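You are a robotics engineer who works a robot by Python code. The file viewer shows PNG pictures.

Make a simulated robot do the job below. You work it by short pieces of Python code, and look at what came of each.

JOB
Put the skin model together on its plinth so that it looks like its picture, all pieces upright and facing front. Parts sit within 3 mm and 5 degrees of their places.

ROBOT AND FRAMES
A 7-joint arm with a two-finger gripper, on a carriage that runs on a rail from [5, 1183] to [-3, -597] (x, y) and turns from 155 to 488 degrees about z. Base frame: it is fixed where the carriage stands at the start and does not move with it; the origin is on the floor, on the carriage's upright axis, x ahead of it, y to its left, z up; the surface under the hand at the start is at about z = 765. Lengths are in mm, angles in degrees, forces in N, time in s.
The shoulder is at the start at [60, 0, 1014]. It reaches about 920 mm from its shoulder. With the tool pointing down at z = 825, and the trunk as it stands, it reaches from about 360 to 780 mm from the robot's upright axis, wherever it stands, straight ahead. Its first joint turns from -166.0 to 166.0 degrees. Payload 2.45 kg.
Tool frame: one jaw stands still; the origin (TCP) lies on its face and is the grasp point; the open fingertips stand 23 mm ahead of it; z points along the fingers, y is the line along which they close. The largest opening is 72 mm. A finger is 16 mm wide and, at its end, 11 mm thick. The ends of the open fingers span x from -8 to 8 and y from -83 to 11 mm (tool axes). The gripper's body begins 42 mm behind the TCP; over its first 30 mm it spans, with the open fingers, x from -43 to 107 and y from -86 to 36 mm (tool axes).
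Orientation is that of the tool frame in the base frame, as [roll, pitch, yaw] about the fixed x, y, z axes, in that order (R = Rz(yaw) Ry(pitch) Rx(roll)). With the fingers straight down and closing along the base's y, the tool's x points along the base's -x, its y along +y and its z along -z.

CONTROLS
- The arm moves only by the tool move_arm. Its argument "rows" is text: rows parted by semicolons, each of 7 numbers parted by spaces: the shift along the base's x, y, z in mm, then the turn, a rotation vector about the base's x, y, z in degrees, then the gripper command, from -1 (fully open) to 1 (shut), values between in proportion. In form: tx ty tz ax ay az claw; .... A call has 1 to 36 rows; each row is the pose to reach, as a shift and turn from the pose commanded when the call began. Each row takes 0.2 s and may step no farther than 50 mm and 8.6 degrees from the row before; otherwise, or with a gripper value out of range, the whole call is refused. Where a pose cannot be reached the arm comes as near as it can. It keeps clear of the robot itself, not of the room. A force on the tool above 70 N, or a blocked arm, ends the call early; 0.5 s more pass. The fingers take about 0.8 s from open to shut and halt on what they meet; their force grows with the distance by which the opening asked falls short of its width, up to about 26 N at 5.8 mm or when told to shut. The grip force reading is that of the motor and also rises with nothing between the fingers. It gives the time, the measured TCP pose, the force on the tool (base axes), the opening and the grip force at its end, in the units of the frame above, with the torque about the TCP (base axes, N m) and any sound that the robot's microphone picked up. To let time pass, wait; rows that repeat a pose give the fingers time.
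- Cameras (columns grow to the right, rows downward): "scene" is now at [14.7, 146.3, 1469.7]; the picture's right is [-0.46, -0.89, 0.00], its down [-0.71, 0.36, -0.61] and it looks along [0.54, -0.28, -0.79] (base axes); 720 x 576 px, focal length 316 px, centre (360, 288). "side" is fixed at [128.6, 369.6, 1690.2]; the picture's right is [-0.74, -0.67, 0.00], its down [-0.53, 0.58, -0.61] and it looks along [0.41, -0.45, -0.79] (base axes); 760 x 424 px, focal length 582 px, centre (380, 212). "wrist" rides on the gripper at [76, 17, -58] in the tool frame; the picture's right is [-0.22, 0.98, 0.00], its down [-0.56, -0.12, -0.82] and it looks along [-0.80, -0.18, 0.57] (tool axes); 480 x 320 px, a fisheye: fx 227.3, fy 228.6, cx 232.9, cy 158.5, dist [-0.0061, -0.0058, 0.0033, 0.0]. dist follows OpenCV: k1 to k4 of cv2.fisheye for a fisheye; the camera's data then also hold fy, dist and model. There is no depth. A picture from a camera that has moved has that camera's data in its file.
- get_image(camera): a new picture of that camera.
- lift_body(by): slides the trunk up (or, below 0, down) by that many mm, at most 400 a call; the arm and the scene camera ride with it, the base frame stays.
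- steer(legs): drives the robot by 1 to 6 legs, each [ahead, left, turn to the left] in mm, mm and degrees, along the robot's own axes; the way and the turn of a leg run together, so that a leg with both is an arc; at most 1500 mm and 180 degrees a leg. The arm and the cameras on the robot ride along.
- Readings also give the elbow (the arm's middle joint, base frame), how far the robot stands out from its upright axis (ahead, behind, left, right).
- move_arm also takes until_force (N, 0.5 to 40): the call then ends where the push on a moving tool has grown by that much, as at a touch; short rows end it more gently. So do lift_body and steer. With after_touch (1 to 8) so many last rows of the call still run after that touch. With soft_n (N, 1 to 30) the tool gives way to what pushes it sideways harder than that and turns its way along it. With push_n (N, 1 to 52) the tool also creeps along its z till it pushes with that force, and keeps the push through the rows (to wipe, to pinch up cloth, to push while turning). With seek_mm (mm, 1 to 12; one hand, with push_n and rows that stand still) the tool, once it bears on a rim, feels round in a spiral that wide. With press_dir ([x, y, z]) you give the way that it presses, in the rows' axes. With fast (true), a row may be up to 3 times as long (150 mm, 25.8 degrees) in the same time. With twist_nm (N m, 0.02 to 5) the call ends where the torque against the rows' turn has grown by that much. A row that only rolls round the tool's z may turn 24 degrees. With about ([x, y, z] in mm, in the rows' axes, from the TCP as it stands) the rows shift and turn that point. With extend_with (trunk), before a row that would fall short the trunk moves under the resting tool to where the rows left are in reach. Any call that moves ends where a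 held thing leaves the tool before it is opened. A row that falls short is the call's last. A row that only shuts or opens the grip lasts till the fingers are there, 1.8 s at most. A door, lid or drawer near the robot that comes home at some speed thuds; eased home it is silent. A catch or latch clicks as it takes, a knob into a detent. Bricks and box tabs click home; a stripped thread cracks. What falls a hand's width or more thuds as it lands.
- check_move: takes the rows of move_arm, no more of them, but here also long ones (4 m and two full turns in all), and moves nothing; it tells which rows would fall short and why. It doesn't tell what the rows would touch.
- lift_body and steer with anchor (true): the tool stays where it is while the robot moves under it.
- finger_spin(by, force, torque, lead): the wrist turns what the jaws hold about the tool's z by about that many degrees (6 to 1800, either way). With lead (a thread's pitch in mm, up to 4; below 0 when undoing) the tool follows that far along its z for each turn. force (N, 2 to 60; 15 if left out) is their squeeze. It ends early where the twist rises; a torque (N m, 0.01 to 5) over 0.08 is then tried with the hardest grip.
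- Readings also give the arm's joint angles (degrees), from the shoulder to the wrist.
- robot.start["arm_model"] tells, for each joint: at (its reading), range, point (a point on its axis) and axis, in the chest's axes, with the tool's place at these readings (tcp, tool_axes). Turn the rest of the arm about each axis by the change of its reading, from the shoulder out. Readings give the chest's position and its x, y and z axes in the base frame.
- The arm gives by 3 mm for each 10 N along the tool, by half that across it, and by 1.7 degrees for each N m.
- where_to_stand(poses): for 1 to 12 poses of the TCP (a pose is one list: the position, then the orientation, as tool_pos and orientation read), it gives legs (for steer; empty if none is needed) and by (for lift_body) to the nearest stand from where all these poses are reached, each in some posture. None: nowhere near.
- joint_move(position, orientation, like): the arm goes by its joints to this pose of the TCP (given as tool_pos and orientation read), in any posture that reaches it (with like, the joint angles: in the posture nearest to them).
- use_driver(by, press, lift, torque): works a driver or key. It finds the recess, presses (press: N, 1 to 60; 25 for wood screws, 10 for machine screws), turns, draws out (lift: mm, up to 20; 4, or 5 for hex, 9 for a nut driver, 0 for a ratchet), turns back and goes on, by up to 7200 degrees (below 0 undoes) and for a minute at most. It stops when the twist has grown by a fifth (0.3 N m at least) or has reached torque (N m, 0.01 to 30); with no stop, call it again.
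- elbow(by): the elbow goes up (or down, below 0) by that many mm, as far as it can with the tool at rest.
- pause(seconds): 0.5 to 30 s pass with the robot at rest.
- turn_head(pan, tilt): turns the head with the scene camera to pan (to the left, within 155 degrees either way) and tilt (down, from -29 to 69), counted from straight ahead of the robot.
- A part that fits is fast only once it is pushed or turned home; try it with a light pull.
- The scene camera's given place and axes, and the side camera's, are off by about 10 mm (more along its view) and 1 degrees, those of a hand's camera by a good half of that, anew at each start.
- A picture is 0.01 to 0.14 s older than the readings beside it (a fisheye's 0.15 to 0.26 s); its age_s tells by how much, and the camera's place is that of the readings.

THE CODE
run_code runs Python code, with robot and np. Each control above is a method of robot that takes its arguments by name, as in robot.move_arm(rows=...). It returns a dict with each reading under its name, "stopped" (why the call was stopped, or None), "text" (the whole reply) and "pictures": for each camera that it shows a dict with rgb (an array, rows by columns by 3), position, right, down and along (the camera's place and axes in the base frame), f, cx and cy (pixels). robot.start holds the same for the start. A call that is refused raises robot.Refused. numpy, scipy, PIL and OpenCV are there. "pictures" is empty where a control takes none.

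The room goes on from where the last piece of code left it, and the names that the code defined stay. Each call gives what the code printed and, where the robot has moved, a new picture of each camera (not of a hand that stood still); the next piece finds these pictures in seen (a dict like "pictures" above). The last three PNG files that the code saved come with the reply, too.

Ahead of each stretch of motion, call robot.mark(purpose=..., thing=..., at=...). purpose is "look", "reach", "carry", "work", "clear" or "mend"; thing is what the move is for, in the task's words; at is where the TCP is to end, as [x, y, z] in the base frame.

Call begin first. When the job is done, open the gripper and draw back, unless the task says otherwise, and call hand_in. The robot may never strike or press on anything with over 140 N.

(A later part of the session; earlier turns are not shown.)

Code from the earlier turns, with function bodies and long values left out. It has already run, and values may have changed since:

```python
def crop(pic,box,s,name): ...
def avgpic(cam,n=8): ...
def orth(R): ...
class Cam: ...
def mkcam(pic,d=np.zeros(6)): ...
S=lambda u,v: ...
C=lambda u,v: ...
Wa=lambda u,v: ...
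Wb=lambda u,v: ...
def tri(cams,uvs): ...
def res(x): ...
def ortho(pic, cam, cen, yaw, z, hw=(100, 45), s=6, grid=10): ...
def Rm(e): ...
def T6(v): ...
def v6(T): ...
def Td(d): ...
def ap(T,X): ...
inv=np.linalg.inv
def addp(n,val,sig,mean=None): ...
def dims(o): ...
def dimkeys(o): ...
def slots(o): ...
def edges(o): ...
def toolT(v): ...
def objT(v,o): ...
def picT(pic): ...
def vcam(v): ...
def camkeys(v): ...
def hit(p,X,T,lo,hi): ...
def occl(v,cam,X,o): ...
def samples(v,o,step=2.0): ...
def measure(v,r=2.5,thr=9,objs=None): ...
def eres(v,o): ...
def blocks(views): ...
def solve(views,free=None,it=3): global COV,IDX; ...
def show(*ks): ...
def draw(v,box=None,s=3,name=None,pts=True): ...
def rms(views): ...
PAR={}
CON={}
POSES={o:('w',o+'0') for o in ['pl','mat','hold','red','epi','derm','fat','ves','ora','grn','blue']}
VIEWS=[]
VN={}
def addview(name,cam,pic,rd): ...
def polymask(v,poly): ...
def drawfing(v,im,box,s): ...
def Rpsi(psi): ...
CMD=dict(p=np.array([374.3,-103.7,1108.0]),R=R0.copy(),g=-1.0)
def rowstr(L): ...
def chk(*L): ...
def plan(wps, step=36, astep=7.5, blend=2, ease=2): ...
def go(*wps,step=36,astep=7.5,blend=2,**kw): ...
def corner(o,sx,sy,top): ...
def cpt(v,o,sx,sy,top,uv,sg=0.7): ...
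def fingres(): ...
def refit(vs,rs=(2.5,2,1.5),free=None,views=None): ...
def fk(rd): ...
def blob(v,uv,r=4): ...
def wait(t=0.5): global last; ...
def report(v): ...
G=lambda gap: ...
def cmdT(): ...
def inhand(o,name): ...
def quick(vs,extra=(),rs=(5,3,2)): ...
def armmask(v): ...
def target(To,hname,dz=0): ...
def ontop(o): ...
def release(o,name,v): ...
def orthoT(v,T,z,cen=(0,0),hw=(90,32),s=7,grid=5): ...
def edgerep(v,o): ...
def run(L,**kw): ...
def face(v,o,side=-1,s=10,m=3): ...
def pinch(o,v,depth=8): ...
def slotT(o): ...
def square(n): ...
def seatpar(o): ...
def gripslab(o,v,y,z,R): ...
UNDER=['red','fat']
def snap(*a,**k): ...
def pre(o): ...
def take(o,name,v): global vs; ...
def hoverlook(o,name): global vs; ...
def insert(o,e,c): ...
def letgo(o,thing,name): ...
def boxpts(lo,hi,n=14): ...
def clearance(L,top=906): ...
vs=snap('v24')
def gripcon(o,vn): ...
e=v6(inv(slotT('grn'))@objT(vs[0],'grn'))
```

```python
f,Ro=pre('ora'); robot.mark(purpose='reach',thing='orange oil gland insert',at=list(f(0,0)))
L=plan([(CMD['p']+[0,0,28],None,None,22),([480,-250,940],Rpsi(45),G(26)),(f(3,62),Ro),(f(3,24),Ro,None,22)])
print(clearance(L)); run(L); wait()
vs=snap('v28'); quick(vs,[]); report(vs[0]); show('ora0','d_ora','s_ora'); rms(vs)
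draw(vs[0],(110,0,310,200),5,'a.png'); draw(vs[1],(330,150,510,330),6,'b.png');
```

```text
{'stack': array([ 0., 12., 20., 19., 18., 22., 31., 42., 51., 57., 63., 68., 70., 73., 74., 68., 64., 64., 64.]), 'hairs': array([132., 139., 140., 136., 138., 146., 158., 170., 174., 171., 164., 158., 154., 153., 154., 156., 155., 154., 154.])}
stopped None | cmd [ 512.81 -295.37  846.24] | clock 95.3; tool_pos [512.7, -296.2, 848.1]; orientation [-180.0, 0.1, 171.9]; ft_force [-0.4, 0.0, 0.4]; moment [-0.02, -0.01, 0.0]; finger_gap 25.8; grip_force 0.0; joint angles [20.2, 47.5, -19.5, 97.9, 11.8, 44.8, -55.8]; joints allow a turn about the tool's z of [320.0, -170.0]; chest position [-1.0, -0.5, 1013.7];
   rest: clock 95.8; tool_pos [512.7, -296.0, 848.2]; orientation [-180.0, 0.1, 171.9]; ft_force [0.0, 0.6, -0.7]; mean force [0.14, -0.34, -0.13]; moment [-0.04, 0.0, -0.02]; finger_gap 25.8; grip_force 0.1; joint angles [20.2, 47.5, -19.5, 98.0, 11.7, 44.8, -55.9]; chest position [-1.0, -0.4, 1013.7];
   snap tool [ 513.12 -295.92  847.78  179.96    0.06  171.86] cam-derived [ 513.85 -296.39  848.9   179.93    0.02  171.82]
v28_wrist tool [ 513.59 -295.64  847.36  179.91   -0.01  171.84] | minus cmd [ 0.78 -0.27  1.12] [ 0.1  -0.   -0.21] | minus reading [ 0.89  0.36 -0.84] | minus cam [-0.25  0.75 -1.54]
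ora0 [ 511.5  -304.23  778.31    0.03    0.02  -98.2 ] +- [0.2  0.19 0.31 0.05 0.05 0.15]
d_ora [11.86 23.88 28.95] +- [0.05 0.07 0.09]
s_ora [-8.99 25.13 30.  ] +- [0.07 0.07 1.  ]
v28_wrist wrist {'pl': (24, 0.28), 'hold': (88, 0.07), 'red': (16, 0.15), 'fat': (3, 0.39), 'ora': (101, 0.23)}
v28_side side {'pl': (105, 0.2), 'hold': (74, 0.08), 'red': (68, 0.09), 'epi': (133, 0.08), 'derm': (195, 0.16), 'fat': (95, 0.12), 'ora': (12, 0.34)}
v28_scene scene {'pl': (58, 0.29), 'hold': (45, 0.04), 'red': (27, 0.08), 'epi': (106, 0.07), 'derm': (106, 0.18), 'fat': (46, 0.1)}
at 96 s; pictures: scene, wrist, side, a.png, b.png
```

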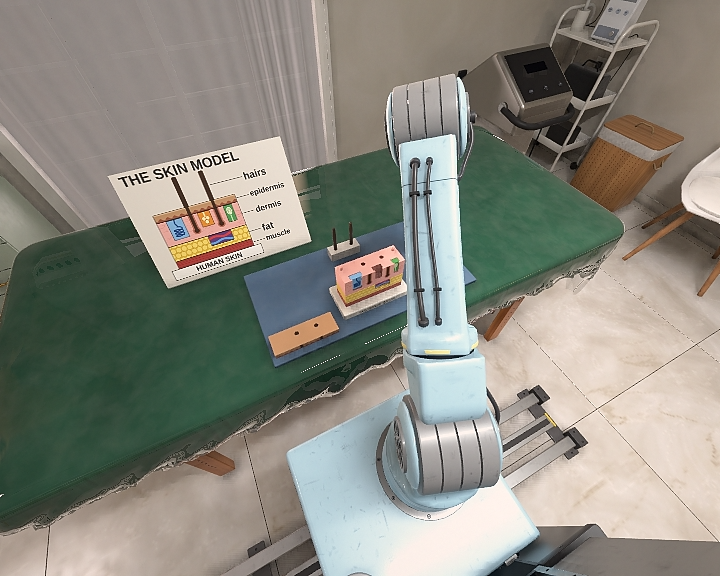

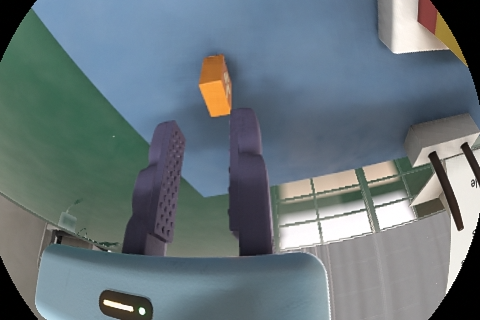

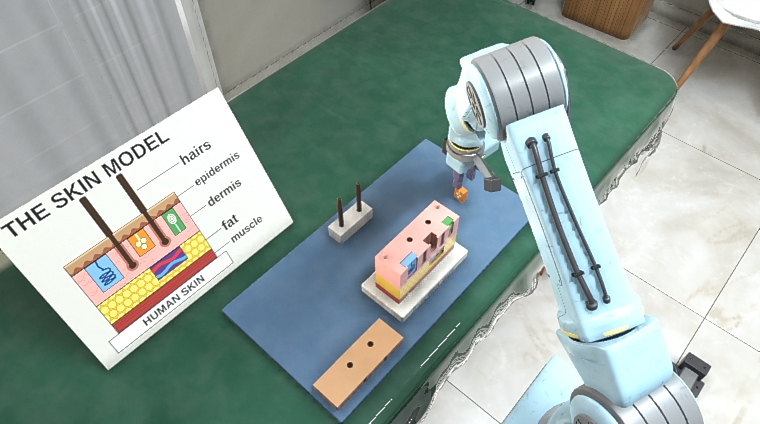

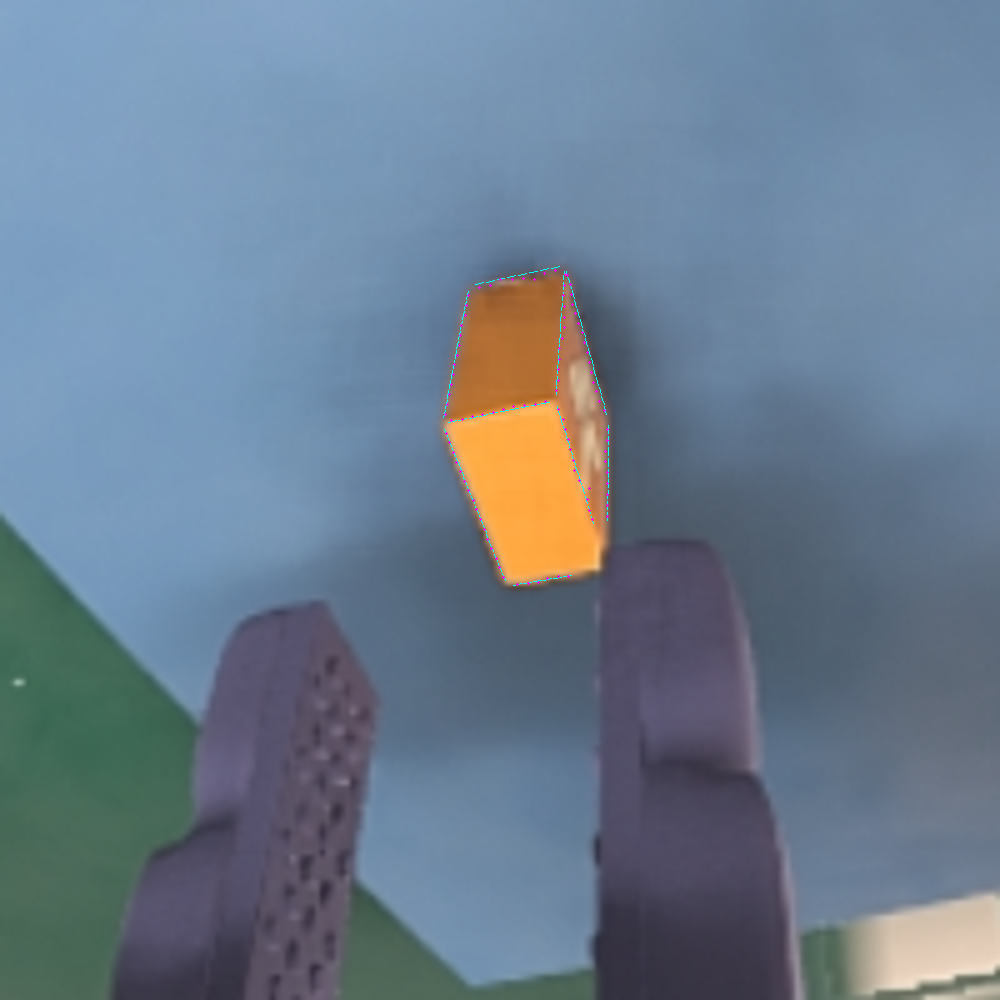

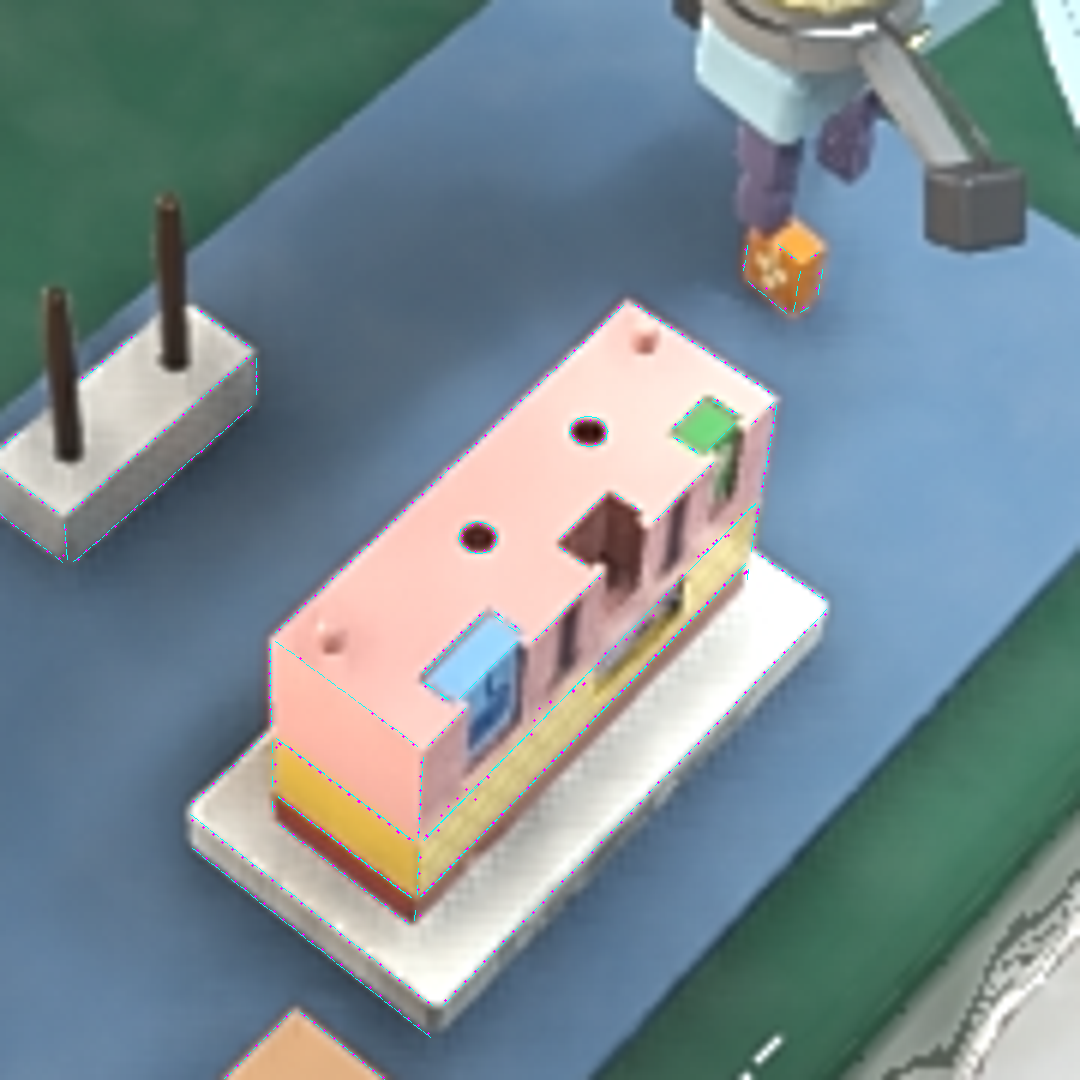

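```python
if take('ora','v29',vs[0]):
    gripcon('ora','v29'); refit(vs,(2,1.5)); show('orah')
    R=Rpsi(90.2); p=slotT('ora')[:3,3]-R@PAR['orah'][:3]; print(p)
    robot.mark(purpose='carry',thing='orange oil gland insert',at=list(p+[0,0,-20]))
    q=CMD['p'].copy()
    go((q+[0,0,45],None,None,25),([485,-235,p[2]+24],Rpsi(40)),(p+[2,-5,22],R),(p+[0,0,3],None,None,10))
    e=hoverlook('ora','v30'); edgerep(vs[1],'ora'); print(CON['grip_ora'][0]())
```

```text
stopped None | cmd [ 511.7  -296.92  821.14] | clock 97.6; tool_pos [509.9, -297.0, 821.2]; orientation [-180.0, 0.1, 171.9]; ft_force [-0.5, 0.6, 0.4]; moment [-0.02, 0.02, 0.01]; finger_gap 18.1; grip_force 0.1; joint angles [21.3, 50.2, -18.0, 98.2, 13.7, 41.3, -55.9]; joints allow a turn about the tool's z of [320.0, -170.0]; chest position [-1.0, -0.4, 1013.7];
stopped None | cmd [ 511.55 -298.01  821.14] | clock 98.8; tool_pos [510.1, -297.8, 820.8]; orientation [-180.0, 0.1, 171.9]; ft_force [-0.6, 0.1, 0.5]; mean force [-0.22, -0.12, -0.07]; moment [0.01, 0.0, 0.01]; finger_gap 10.7; grip_force 25.2; joint angles [21.5, 50.2, -18.1, 97.9, 13.5, 41.6, -56.0]; joints allow a turn about the tool's z of [320.0, -170.0]; chest position [-1.0, -0.4, 1013.7];
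   snap tool [ 510.52 -297.92  821.17  179.91    0.02  171.9 ] cam-derived [ 509.92 -297.96  821.56  179.82   -0.07  171.9 ]
orah [  -2.05   -5.71   42.53 -179.45   -0.04  -89.93] +- [0.31 0.14 0.43 0.23 0.21 0.27]
d_ora [11.89 23.88 28.88] +- [0.04 0.06 0.09]
v29_wrist tool [ 510.97 -298.37  821.19  179.92    0.02  171.81] | minus cmd [-0.58 -0.36  0.06] [ 0.07 -0.03  0.01] | minus reading [ 0.87 -0.57  0.39] | minus cam [ 1.05 -0.42 -0.37]
at 99 s; pictures: scene, wrist, side, c.png
```

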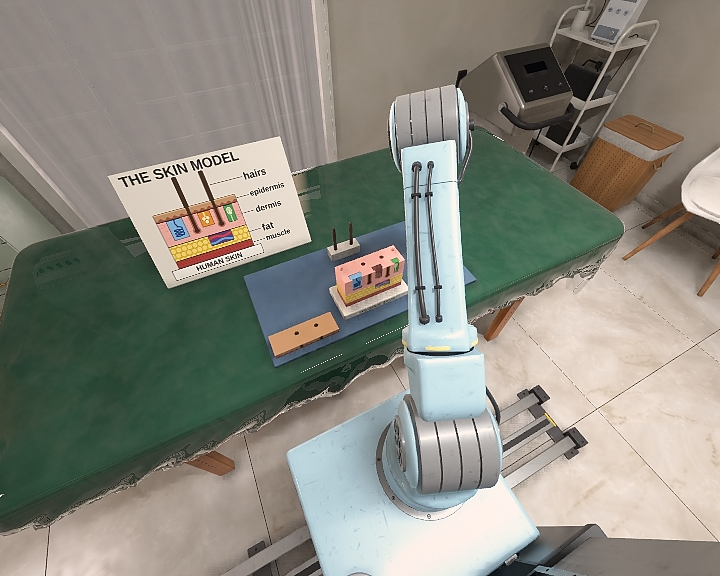

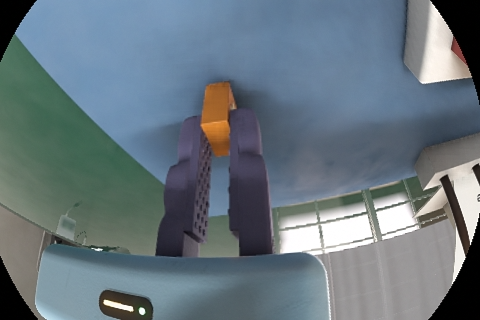

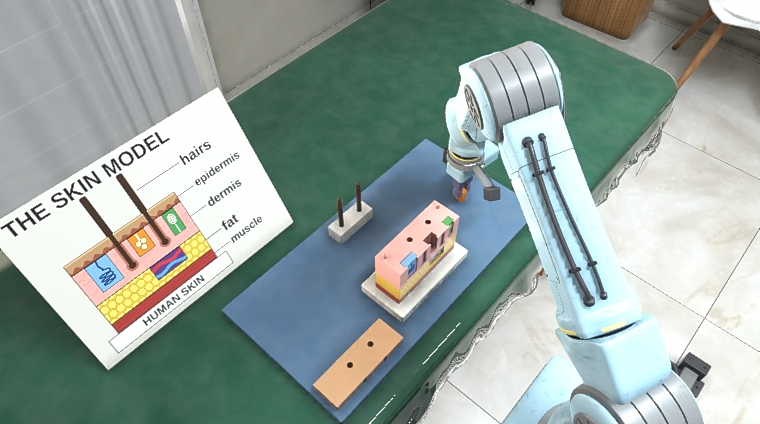

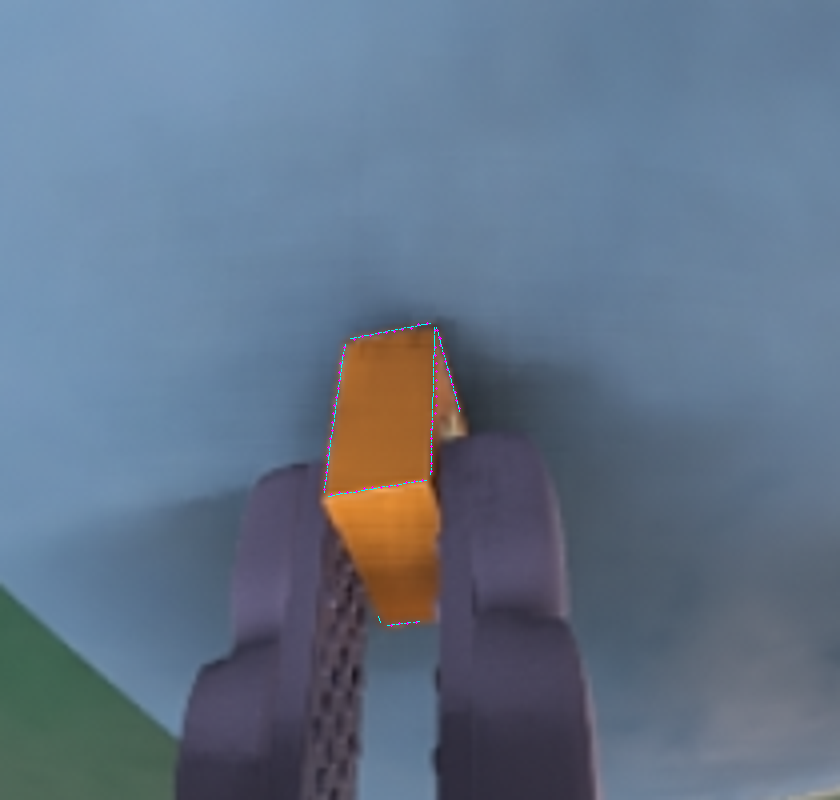

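```python
gripcon('ora','v29'); refit(vs,(2,1.5)); show('orah'); report(vs[0]); rms(vs)
R=Rpsi(90.2); p=slotT('ora')[:3,3]-R@PAR['orah'][:3]; print(p)
robot.mark(purpose='carry',thing='orange oil gland insert',at=list(p+[0,0,-20]))
q=CMD['p'].copy()
go((q+[0,0,45],None,None,25),([485,-235,p[2]+24],Rpsi(40)),(p+[2,-5,22],R),(p+[0,0,3],None,None,10))
e=hoverlook('ora','v30'); edgerep(vs[1],'ora'); print(CON['grip_ora'][0]())
```

```text
orah [  -1.97   -5.75   42.55 -179.54   -0.04  -89.92] +- [0.24 0.14 0.37 0.22 0.21 0.27]
v29_wrist tool [ 510.52 -298.41  820.96  179.84    0.05  171.75] | minus cmd [-1.03 -0.4  -0.18] [ 0.15 -0.07 -0.05] | minus reading [ 0.42 -0.61  0.16] | minus cam [ 0.6  -0.46 -0.6 ]
v29_wrist wrist {'pl': (24, 1.18), 'hold': (75, 0.07), 'ora': (74, 0.17)}
[ 441.66 -114.9   939.9 ]
stopped None | cmd [ 441.66 -114.9   942.9 ] | clock 102.9; tool_pos [441.0, -115.7, 942.8]; orientation [-179.8, -0.2, -89.7]; ft_force [0.9, -0.3, 0.1]; moment [-0.02, 0.04, 0.0]; finger_gap 10.7; grip_force 25.0; joint angles [19.7, 22.3, 3.5, 124.8, -12.5, 38.2, -114.3]; joints allow a turn about the tool's z of [360.0, -100.0]; chest position [0.1, -0.2, 1013.3];
   rest: clock 103.4; tool_pos [441.0, -115.8, 942.9]; orientation [-179.8, -0.2, -89.7]; ft_force [0.1, 0.4, 0.1]; mean force [-0.07, -0.25, -0.1]; moment [0.02, 0.02, -0.02]; finger_gap 10.7; grip_force 25.6; joint angles [19.7, 22.3, 3.5, 124.8, -12.5, 38.2, -114.3]; chest position [0.0, -0.2, 1013.3];
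   snap tool [ 441.64 -114.99  943.31 -179.87   -0.17  -89.74] cam-derived [ 442.25 -114.28  944.13 -179.95   -0.14  -89.78]
orah [  -1.83   -5.66   42.39 -179.44   -0.11  -89.82] +- [0.21 0.13 0.35 0.19 0.16 0.21]
dermF [ 465.19 -103.68  847.69    0.14   -0.08    0.26] +- [0.14 0.13 0.31 0.05 0.08 0.06]
slot [16.34  3.3   3.  ] +- [0.03 0.5  0.5 ]
s_ora [-8.98 25.12 30.  ] +- [0.06 0.07 1.  ]
d_ora [11.88 23.87 28.88] +- [0.04 0.06 0.08]
v30_wrist tool [ 441.28 -115.5   942.99 -179.95   -0.16  -89.81] | minus cmd [-0.37 -0.59  0.09] [-0.16 -0.05 -0.01] | minus reading [0.28 0.3  0.09] | minus cam [-0.97 -1.22 -1.14]
v30_wrist wrist {'pl': (27, 0.24), 'hold': (125, 0.07), 'epi': (71, 0.15), 'derm': (117, 0.08), 'ora': (75, 0.23)}
v30_side side {'pl': (105, 0.2), 'hold': (73, 0.08), 'red': (68, 0.09), 'epi': (133, 0.07), 'derm': (133, 0.18), 'fat': (95, 0.14), 'ora': (15, 0.64)}
v30_scene scene {'pl': (66, 0.31), 'hold': (42, 0.04), 'red': (31, 0.1), 'epi': (106, 0.07), 'derm': (95, 0.15), 'fat': (49, 0.11), 'ora': (4, 0.45)}
   v30_wrist ora 0 [  5.94 -11.93  28.88] [ 5.94 11.93 28.88] 3 mean -0.07 sd 0.36
   v30_wrist ora 1 [ -5.94 -11.93  28.88] [  5.94 -11.93  28.88] 12 mean -0.35 sd 0.61
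   v30_wrist ora 2 [-5.94 11.93 28.88] [ 5.94 11.93 28.88] 3 mean 0.08 sd 0.09
   v30_wrist ora 4 [ -5.94 -11.93   0.  ] [  5.94 -11.93   0.  ] 10 mean -0.17 sd 0.28
   v30_wrist ora 6 [ -5.94 -11.93   0.  ] [-5.94 11.93  0.  ] 12 mean -0.06 sd 0.33
   v30_wrist ora 7 [ -5.94 -11.93   0.  ] [ -5.94 -11.93  28.88] 16 mean 0.17 sd 0.22
   v30_wrist ora 9 [  5.94 -11.93   0.  ] [  5.94 -11.93  28.88] 18 mean 0.17 sd 0.22
   v30_wrist ora 11 [-5.94 11.93 28.88] [ -5.94 -11.93  28.88] 1 mean 0.72 sd 0.00
in slot [-0.4  -0.89  3.14  0.4   0.06 -0.25]
   v30_side ora 2 [-5.94 11.93 28.88] [ 5.94 11.93 28.88] 2 mean -0.66 sd 0.01
   v30_side ora 5 [-5.94 11.93  0.  ] [ 5.94 11.93  0.  ] 2 mean 0.35 sd 1.10
   v30_side ora 6 [ -5.94 -11.93   0.  ] [-5.94 11.93  0.  ] 3 mean 0.21 sd 0.01
   v30_side ora 8 [-5.94 11.93  0.  ] [-5.94 11.93 28.88] 4 mean -0.74 sd 0.38
   v30_side ora 10 [ 5.94 11.93  0.  ] [ 5.94 11.93 28.88] 4 mean -0.37 sd 0.17
[-0.64 -0.01 -0.56]
at 103 s; pictures: scene, wrist, side, a.png, b.png
```

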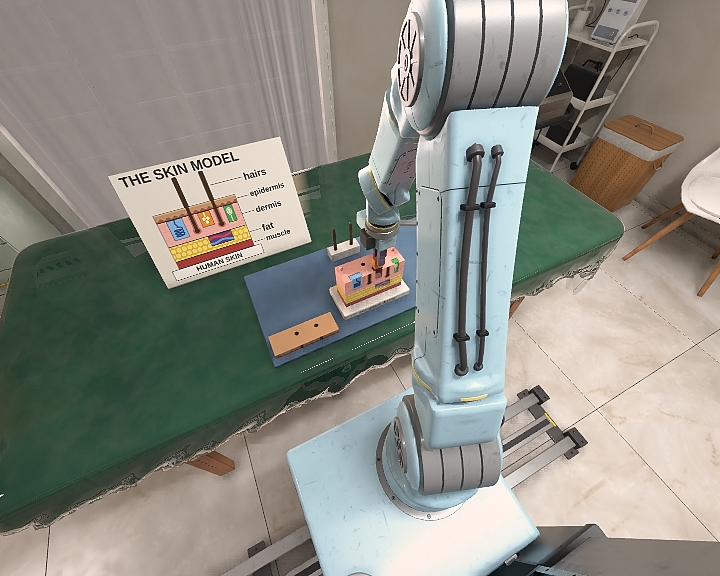

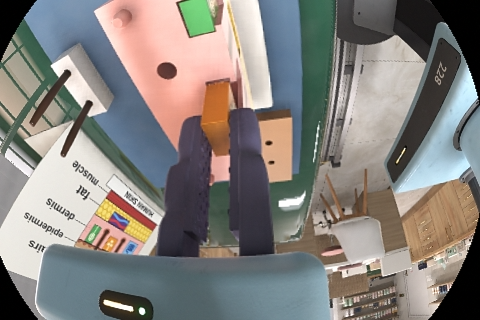

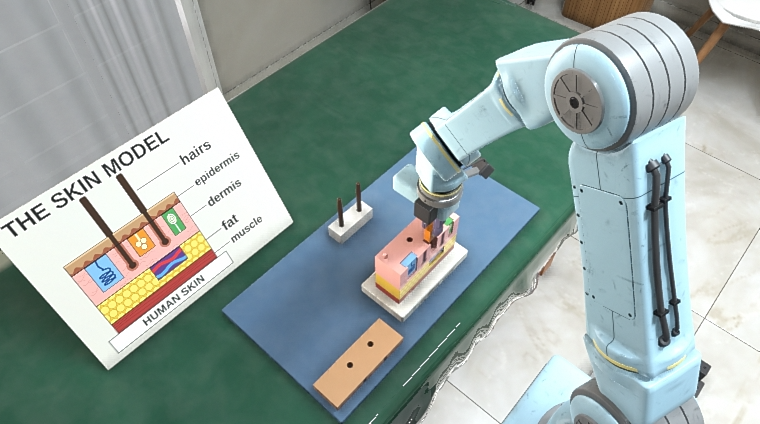

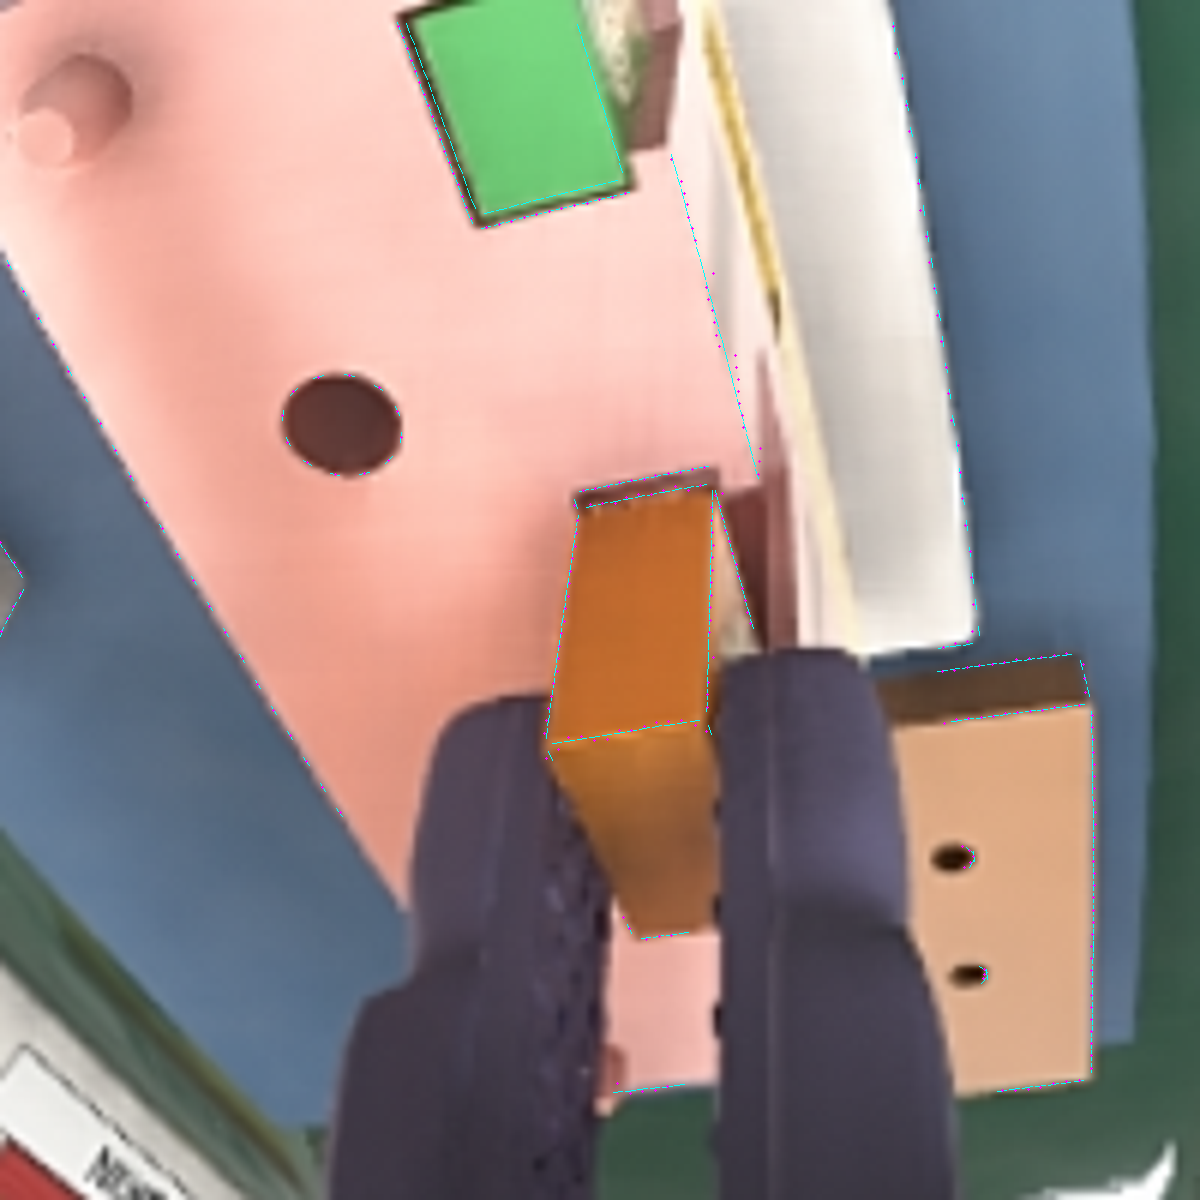

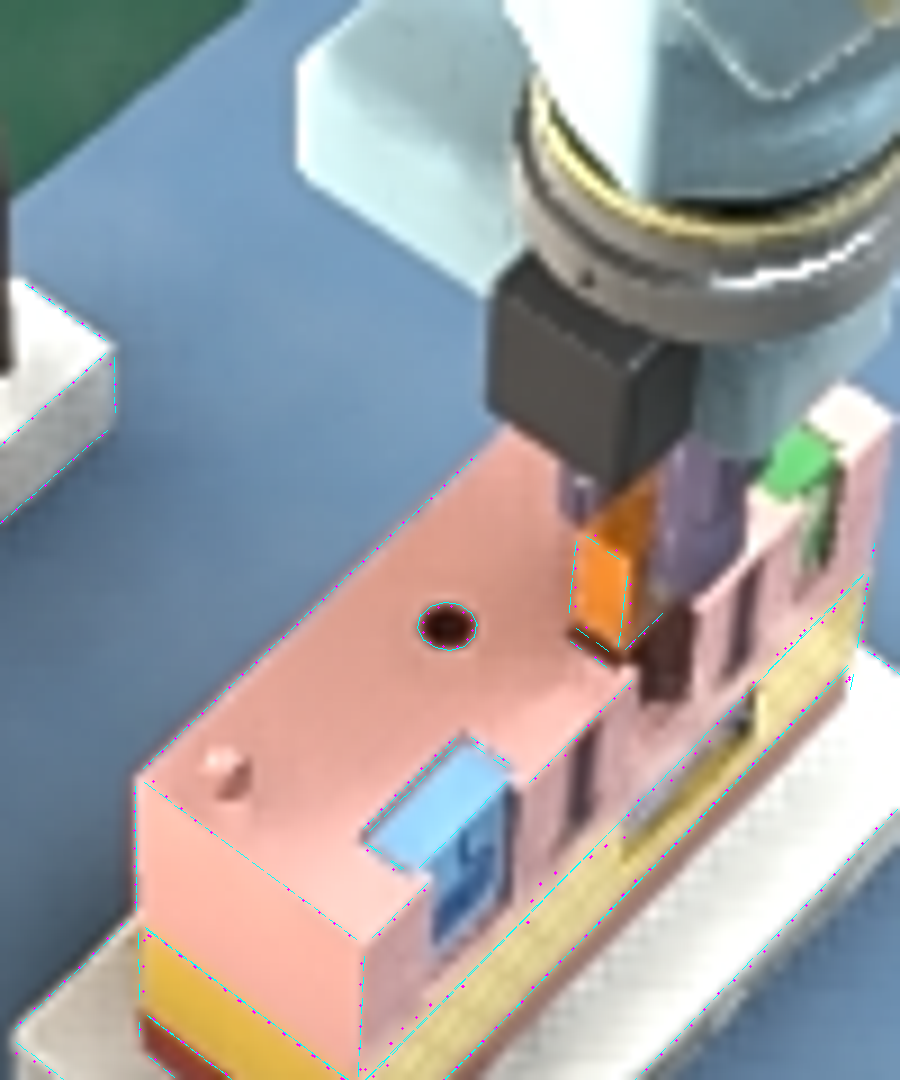

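```python
if insert('ora',e,(.4,1.1)): letgo('ora','orange oil gland insert','v31')
```

```text
stopped None | cmd [ 442.06 -113.8   921.57] | clock 105.5; tool_pos [440.9, -112.9, 922.8]; orientation [-179.8, -0.2, -89.7]; ft_force [0.6, -1.0, -1.2]; moment [0.0, 0.02, 0.0]; finger_gap 10.7; grip_force 25.1; joint angles [19.3, 24.8, 3.3, 125.7, -11.8, 34.1, -112.5]; joints allow a turn about the tool's z of [360.0, -100.0]; chest position [0.0, -0.2, 1013.3];
stopped None | cmd [ 441.06 -113.8   922.07] | clock 107.0; tool_pos [440.9, -112.7, 923.3]; orientation [-179.8, -0.2, -89.7]; ft_force [0.8, 0.0, 0.7]; moment [0.02, 0.01, 0.02]; finger_gap 19.9; grip_force 0.2; joint angles [19.3, 24.6, 3.4, 125.9, -11.9, 34.1, -112.5]; joints allow a turn about the tool's z of [360.0, -100.0]; chest position [0.0, -0.2, 1013.3];
   snap tool [ 440.85 -113.2   922.76 -179.92   -0.17  -89.74] cam-derived [ 440.58 -113.09  922.9   179.96   -0.15  -89.79]
at 107 s; pictures: scene, wrist, side, a.png
```

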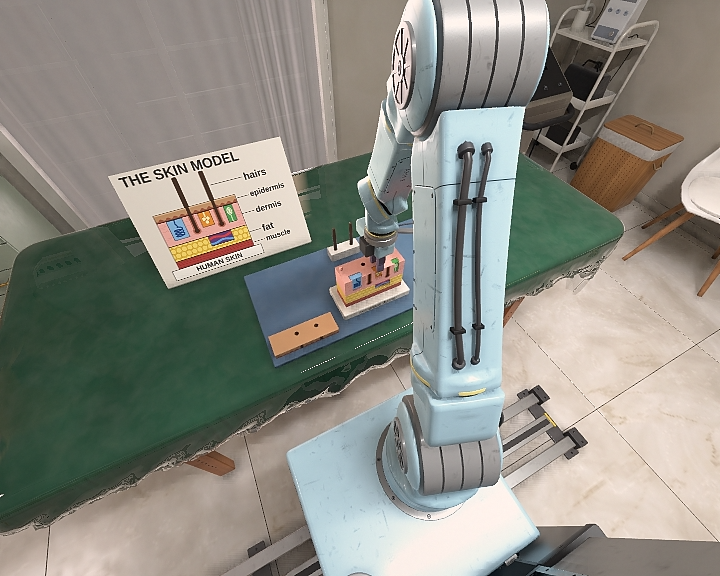

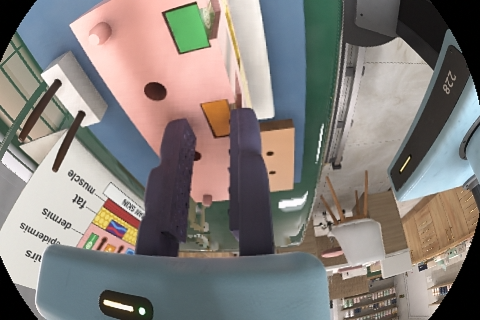

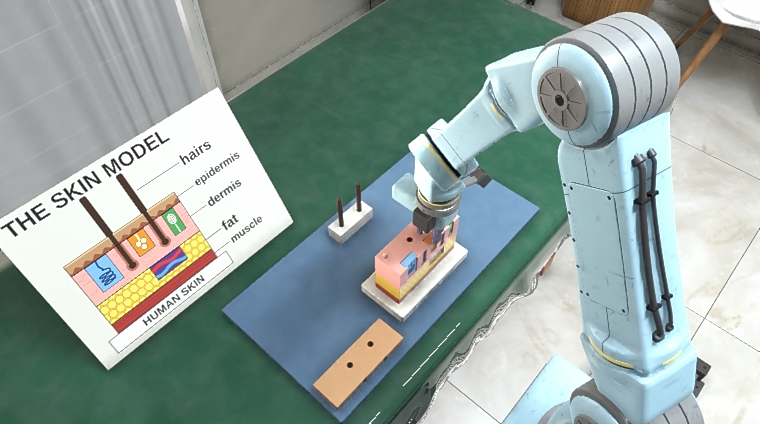

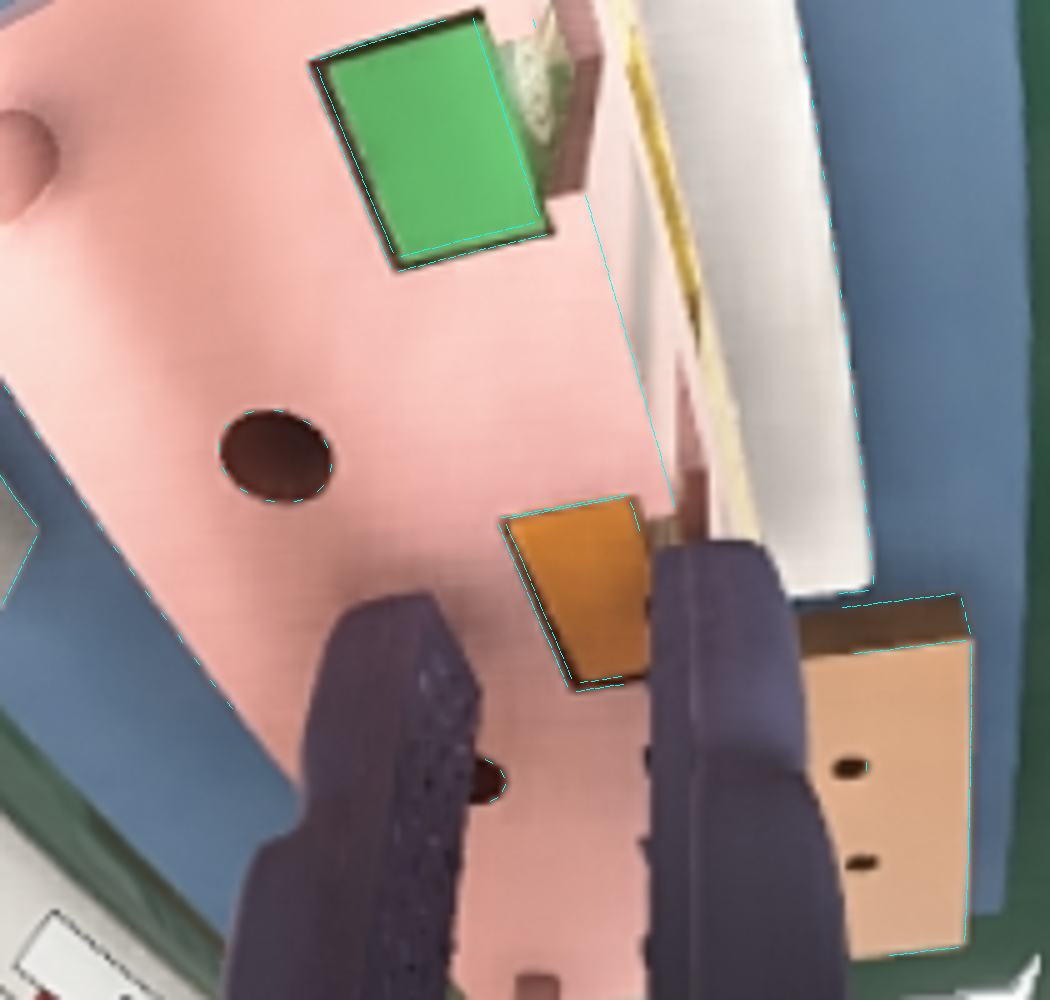

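```python
show('epi0','H_epi'); Te=T6(PAR['epi0']); Re=Rpsi(90+PAR['epi0'][5]); fe=lambda c,z:ap(Te,[-27.6-c,0,z])
L=plan([(CMD['p']+[0,0,28],None,G(24),22),([410,40,945],Re,G(55)),(fe(3,110),Re,G(68)),(fe(3,58),Re,None,22)])
print(clearance(L+[(fe(1,26),Re,G(64))])); t=robot.check_move(rows=rowstr(L+[(fe(1,26),Re,G(64))]))['text']; print(t)
if t.startswith('every'):
    robot.mark(purpose='reach',thing='epidermis layer',at=list(fe(0,26)))
    run(L); wait()
    vs=snap('v32'); quick(vs,[]); report(vs[0]); show('epi0','H_epi','holes'); rms(vs)
    draw(vs[0],None,3,'a.png')
```

```text
epi0 [420.94  95.84 777.88   0.01  -0.01  -0.16] +- [0.16 0.17 0.3  0.03 0.04 0.05]
H_epi [15.81] +- [0.07]
{'stack': array([ 0., 11., 20., 19., 18., 28., 53., 58., 35., 17., 12., 12., 12., 12.]), 'hairs': array([131., 139., 148., 152., 157., 162., 164., 165., 168., 171., 169., 169., 169., 167.])}
every row is in reach
stopped None | cmd [390.33  95.92 835.88] | clock 110.0; tool_pos [390.2, 96.3, 836.7]; orientation [-179.9, -0.1, -90.4]; ft_force [0.0, -0.1, -0.5]; moment [0.07, 0.0, 0.01]; finger_gap 67.6; grip_force 0.1; joint angles [-14.9, 33.3, 1.6, 137.6, -8.8, 10.5, -70.0]; joints allow a turn about the tool's z of [360.0, -160.0]; chest position [0.1, -0.2, 1013.0];
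   rest: clock 110.5; tool_pos [390.1, 96.2, 836.9]; orientation [-179.9, -0.1, -90.4]; ft_force [-0.1, -0.1, -0.4]; mean force [-0.07, 0.17, -0.62]; moment [0.01, -0.04, 0.0]; finger_gap 67.6; grip_force 0.1; joint angles [-14.9, 33.2, 1.6, 137.6, -8.8, 10.5, -70.0]; chest position [0.0, -0.2, 1013.0];
   snap tool [ 390.55   96.6   836.89 -179.85   -0.11  -90.35] cam-derived [ 391.21   97.68  837.9  -179.8    -0.12  -90.31]
v32_wrist tool [ 390.85   96.32  836.87 -179.83   -0.17  -90.32] | minus cmd [0.53 0.4  0.99] [-0.17 -0.17 -0.15] | minus reading [ 0.75  0.12 -0.03] | minus cam [-0.36 -1.37 -1.02]
epi0 [420.9   95.87 777.89   0.02  -0.    -0.17] +- [0.15 0.16 0.3  0.03 0.04 0.05]
H_epi [15.82] +- [0.07]
holes [  6.07  16.05 -33.95   5.34   4.92] +- [0.03 0.05 0.06 0.02 0.03]
v32_wrist wrist {'epi': (96, 0.16)}
v32_side side {'pl': (7, 0.31), 'red': (6, 0.1), 'epi': (45, 0.04), 'fat': (6, 0.04)}
v32_scene scene {'epi': (22, 0.06)}
at 111 s; pictures: scene, wrist, side, a.png
```

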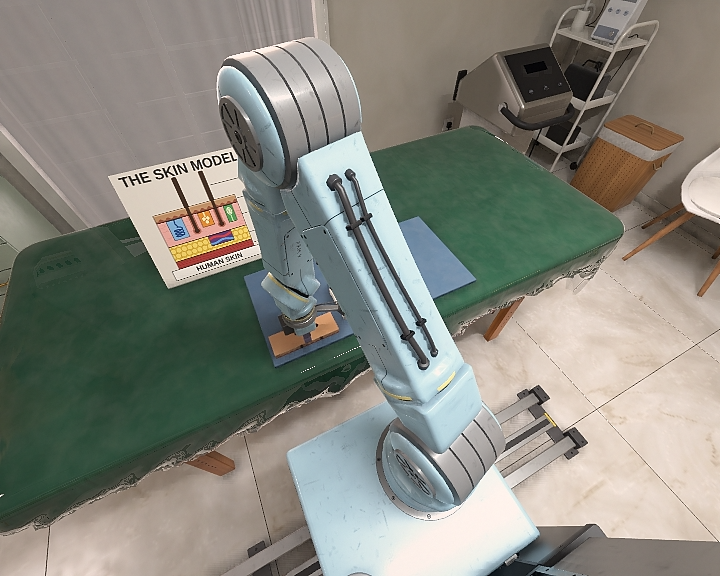

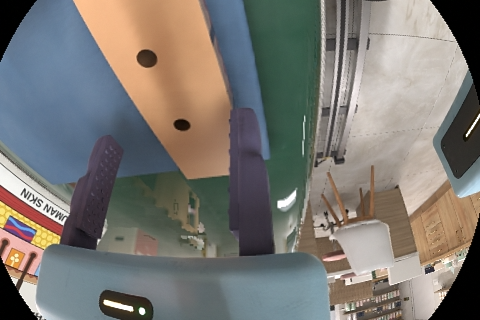

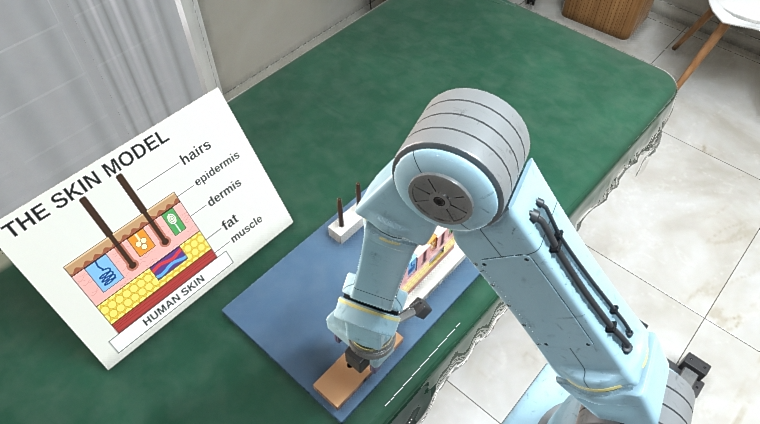

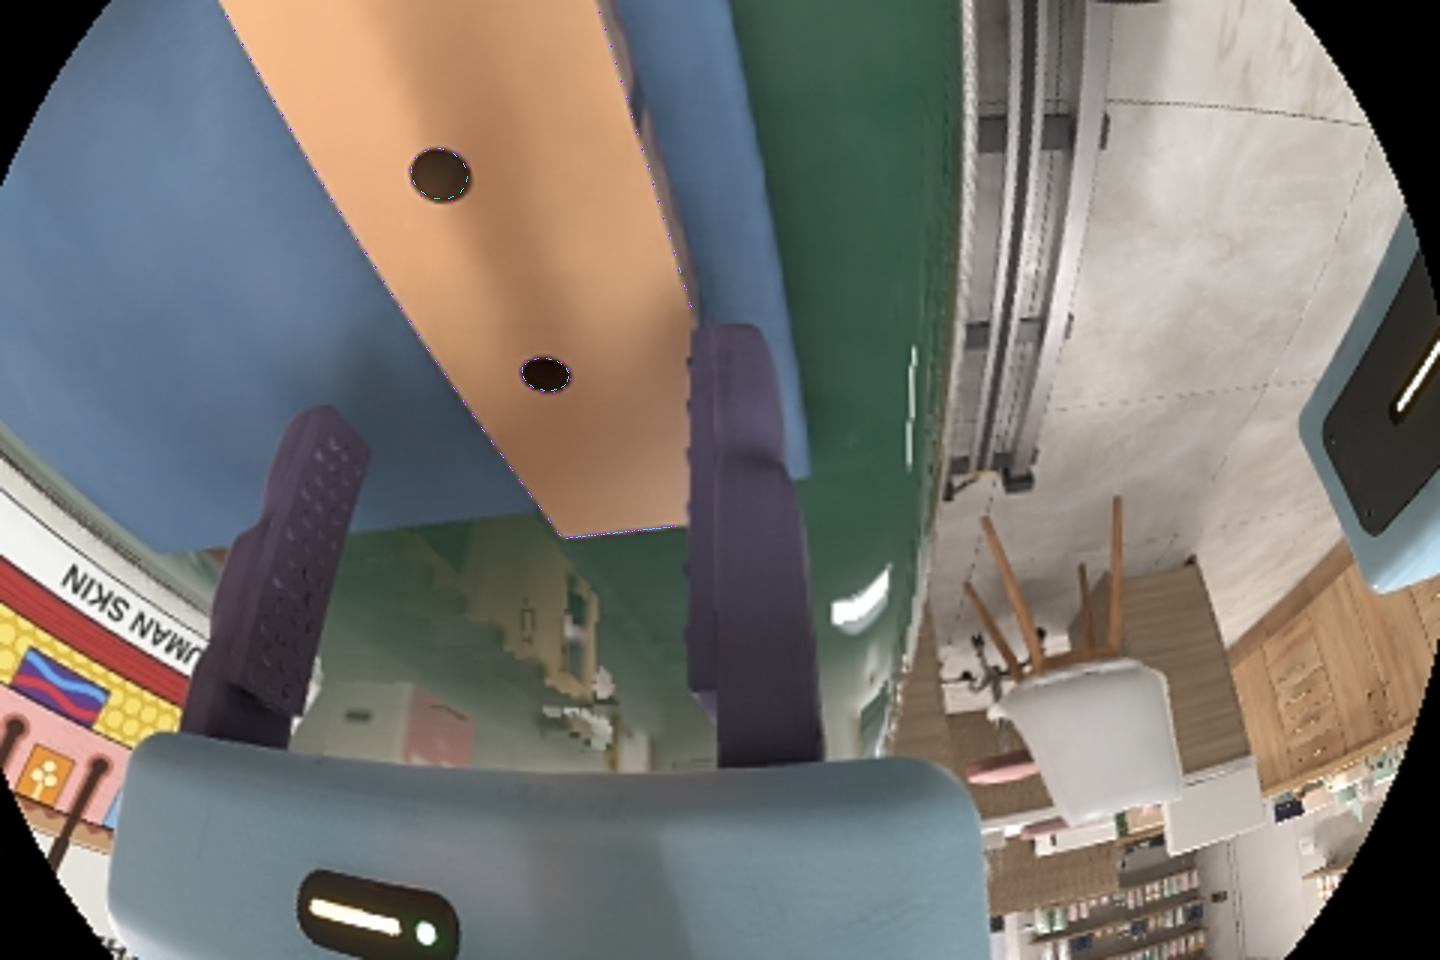

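```python
if gripslab('epi',vs[0],0,26.3,Re):
    inhand('epi','epih'); vs=snap('v33',('wrist',)); quick(vs,['epih']); gripcon('epi','v33'); refit(vs,(1.5,)); show('epih'); report(vs[0])
    R=Rpsi(90.2); p=ontop('derm')[:3,3]-R@PAR['epih'][:3]; print(p)
    if abs(PAR['epih'][0])<3:
        robot.mark(purpose='carry',thing='epidermis layer',at=list(p)); q=CMD['p'].copy()
        go((q+[0,0,50],None,None,25),([405,85,p[2]+34],),(p+[0,3,32],R),(p+[0,0,13],None,None,14))
        wait(); UNDER.append('derm')
        addp('epih2',PAR['epih'],[.3,.3,.3,.7,.7,.7]); POSES['epi']=('h','epih2')
        vs=snap('v34'); vs[0]['ignore']+=['red','fat','derm']; quick(vs,['epih2'],(3,2)); show('epih','epih2','dermF'); report(vs[0]); rms(vs)
        print('epi on derm',v6(inv(ontop('derm'))@objT(vs[0],'epi'))); edgerep(vs[1],'epi'); edgerep(vs[1],'derm')
        draw(vs[0],None,3,'a.png'); draw(vs[1],(360,180,470,310),8,'b.png');
```

```text
stopped None | cmd [391.26  95.55 803.19] | clock 112.3; tool_pos [391.1, 97.1, 803.0]; orientation [-179.9, -0.1, -90.4]; ft_force [0.4, -1.0, -1.1]; moment [0.02, -0.03, -0.01]; finger_gap 64.3; grip_force 0.0; joint angles [-15.8, 38.8, 0.6, 137.3, -7.8, 4.5, -67.9]; joints allow a turn about the tool's z of [340.0, -170.0]; chest position [0.1, -0.1, 1013.0];
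stopped None | cmd [392.56  95.55 803.19] | clock 113.1; tool_pos [391.7, 95.8, 803.1]; orientation [180.0, -0.1, -90.4]; ft_force [0.9, -1.2, 1.7]; mean force [-0.15, 0.05, 0.11]; moment [-0.31, -0.08, 0.01]; finger_gap 54.4; grip_force 26.3; joint angles [-15.6, 39.0, 0.6, 137.1, -7.9, 4.5, -68.0]; joints allow a turn about the tool's z of [340.0, -170.0]; chest position [0.0, -0.2, 1013.0];
   snap tool [ 392.23   95.67  803.26 -179.92   -0.11  -90.37] cam-derived [ 392.42   95.67  803.49 -179.84   -0.12  -90.35]
epih [  -0.18  -27.61   25.73 -179.67    0.49  -90.35] +- [0.14 0.17 0.31 0.09 0.26 0.11]
v33_wrist tool [ 392.4    95.87  803.54 -179.91   -0.1   -90.37] | minus cmd [-0.16  0.33  0.35] [-0.11 -0.09 -0.21] | minus reading [0.7  0.07 0.44] | minus cam [-0.02  0.2   0.05]
[ 437.6  -103.99  923.24]
stopped None | cmd [ 437.6  -103.99  936.24] | clock 116.3; tool_pos [436.9, -104.1, 935.7]; orientation [179.9, 0.1, -89.8]; ft_force [0.3, -0.2, -1.0]; moment [-0.01, 0.0, -0.03]; finger_gap 54.4; grip_force 25.8; joint angles [17.5, 22.5, 2.5, 126.2, -11.1, 36.5, -113.3]; joints allow a turn about the tool's z of [360.0, -100.0]; chest position [0.1, -0.2, 1012.8];
   rest: clock 116.8; tool_pos [436.9, -103.9, 935.9]; orientation [179.9, 0.1, -89.8]; ft_force [-0.2, 0.4, -0.8]; mean force [0.26, 0.03, -0.84]; moment [0.03, 0.05, 0.03]; finger_gap 54.4; grip_force 26.1; joint angles [17.5, 22.4, 2.5, 126.2, -11.1, 36.5, -113.3]; chest position [0.0, -0.2, 1012.8];
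   snap tool [ 437.59 -103.82  936.12  179.93    0.03  -89.79] cam-derived [ 438.26 -103.58  936.23  179.96   -0.04  -89.78]
epih [  -0.19  -27.59   25.69 -179.69    0.45  -90.34] +- [0.13 0.16 0.24 0.08 0.25 0.11]
epih2 [  -0.21  -27.58   25.74 -179.66    0.45  -90.41] +- [0.12 0.14 0.21 0.08 0.23 0.1 ]
dermF [ 465.21 -103.72  847.7     0.11   -0.09    0.25] +- [0.13 0.13 0.24 0.05 0.08 0.05]
v34_wrist tool [ 437.57 -103.91  936.07  179.92    0.01  -89.81] | minus cmd [-0.03  0.08 -0.16] [ 0.01  0.08 -0.01] | minus reading [ 0.67 -0.01  0.17] | minus cam [-0.69 -0.34 -0.16]
v34_wrist wrist {'pl': (23, 0.16), 'hold': (31, 0.06), 'epi': (97, 0.12)}
v34_side side {'pl': (105, 0.2), 'hold': (72, 0.1), 'red': (68, 0.08), 'epi': (72, 0.18), 'derm': (74, 0.18), 'fat': (84, 0.11)}
v34_scene scene {'pl': (62, 0.33), 'hold': (24, 0.03), 'red': (29, 0.07), 'epi': (43, 0.2), 'derm': (60, 0.18), 'fat': (48, 0.13)}
epi on derm [-0.1   0.11 12.74  0.35 -0.37  0.35]
   v34_side epi 0 [ 27.61 -79.96  15.82] [27.61 79.96 15.82] 17 mean 0.14 sd 0.09
   v34_side epi 2 [-27.61  79.96  15.82] [27.61 79.96 15.82] 14 mean 0.05 sd 0.11
   v34_side epi 5 [-27.61  79.96   0.  ] [27.61 79.96  0.  ] 15 mean 0.26 sd 0.06
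   v34_side epi 8 [-27.61  79.96   0.  ] [-27.61  79.96  15.82] 1 mean 0.14 sd 0.00
   v34_side epi 10 [27.61 79.96  0.  ] [27.61 79.96 15.82] 1 mean 0.06 sd 0.00
   v34_side epi 11 [-27.61  79.96  15.82] [-27.61 -79.96  15.82] 17 mean -0.33 sd 0.49
   v34_side epi 12 [11.15 15.95 15.82] [11.15 16.15 15.82] 1 mean 0.11 sd 0.00
   v34_side epi 13 [10.52 18.51 15.82] [10.42 18.68 15.82] 1 mean 0.01 sd 0.00
   v34_side epi 14 [ 8.7  20.4  15.82] [ 8.52 20.5  15.82] 1 mean 0.03 sd 0.00
   v34_side epi 15 [ 6.17 21.13 15.82] [ 5.97 21.13 15.82] 1 mean 0.08 sd 0.00
   v34_side epi 16 [ 3.62 20.5  15.82] [ 3.44 20.4  15.82] 1 mean 0.14 sd 0.00
   v34_side epi 17 [ 1.72 18.68 15.82] [ 1.62 18.51 15.82] 1 mean 0.08 sd 0.00
   v34_side epi 18 [ 0.99 16.15 15.82] [ 0.99 15.95 15.82] 1 mean 0.37 sd 0.00
   v34_side derm 0 [ 27.61 -79.96  49.85] [27.61 79.96 49.85] 1 mean 0.33 sd 0.00
   v34_side derm 2 [-27.61  79.96  49.85] [27.61 79.96 49.85] 14 mean -0.16 sd 0.06
   v34_side derm 5 [-27.61  79.96   0.  ] [27.61 79.96  0.  ] 14 mean 0.19 sd 0.07
   v34_side derm 6 [-27.61 -79.96   0.  ] [-27.61  79.96   0.  ] 21 mean -0.17 sd 0.64
   v34_side derm 8 [-27.61  79.96   0.  ] [-27.61  79.96  49.85] 6 mean 0.10 sd 0.16
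   v34_side derm 10 [27.61 79.96  0.  ] [27.61 79.96 49.85] 7 mean 0.15 sd 0.03
   v34_side derm 11 [-27.61  79.96  49.85] [-27.61  60.27  49.85] 4 mean -0.06 sd 0.09
   v34_side derm 15 [-27.61  35.48  49.85] [-27.61   0.57  49.85] 7 mean -0.04 sd 0.29
at 117 s; pictures: scene, wrist, side, a.png, b.png
```

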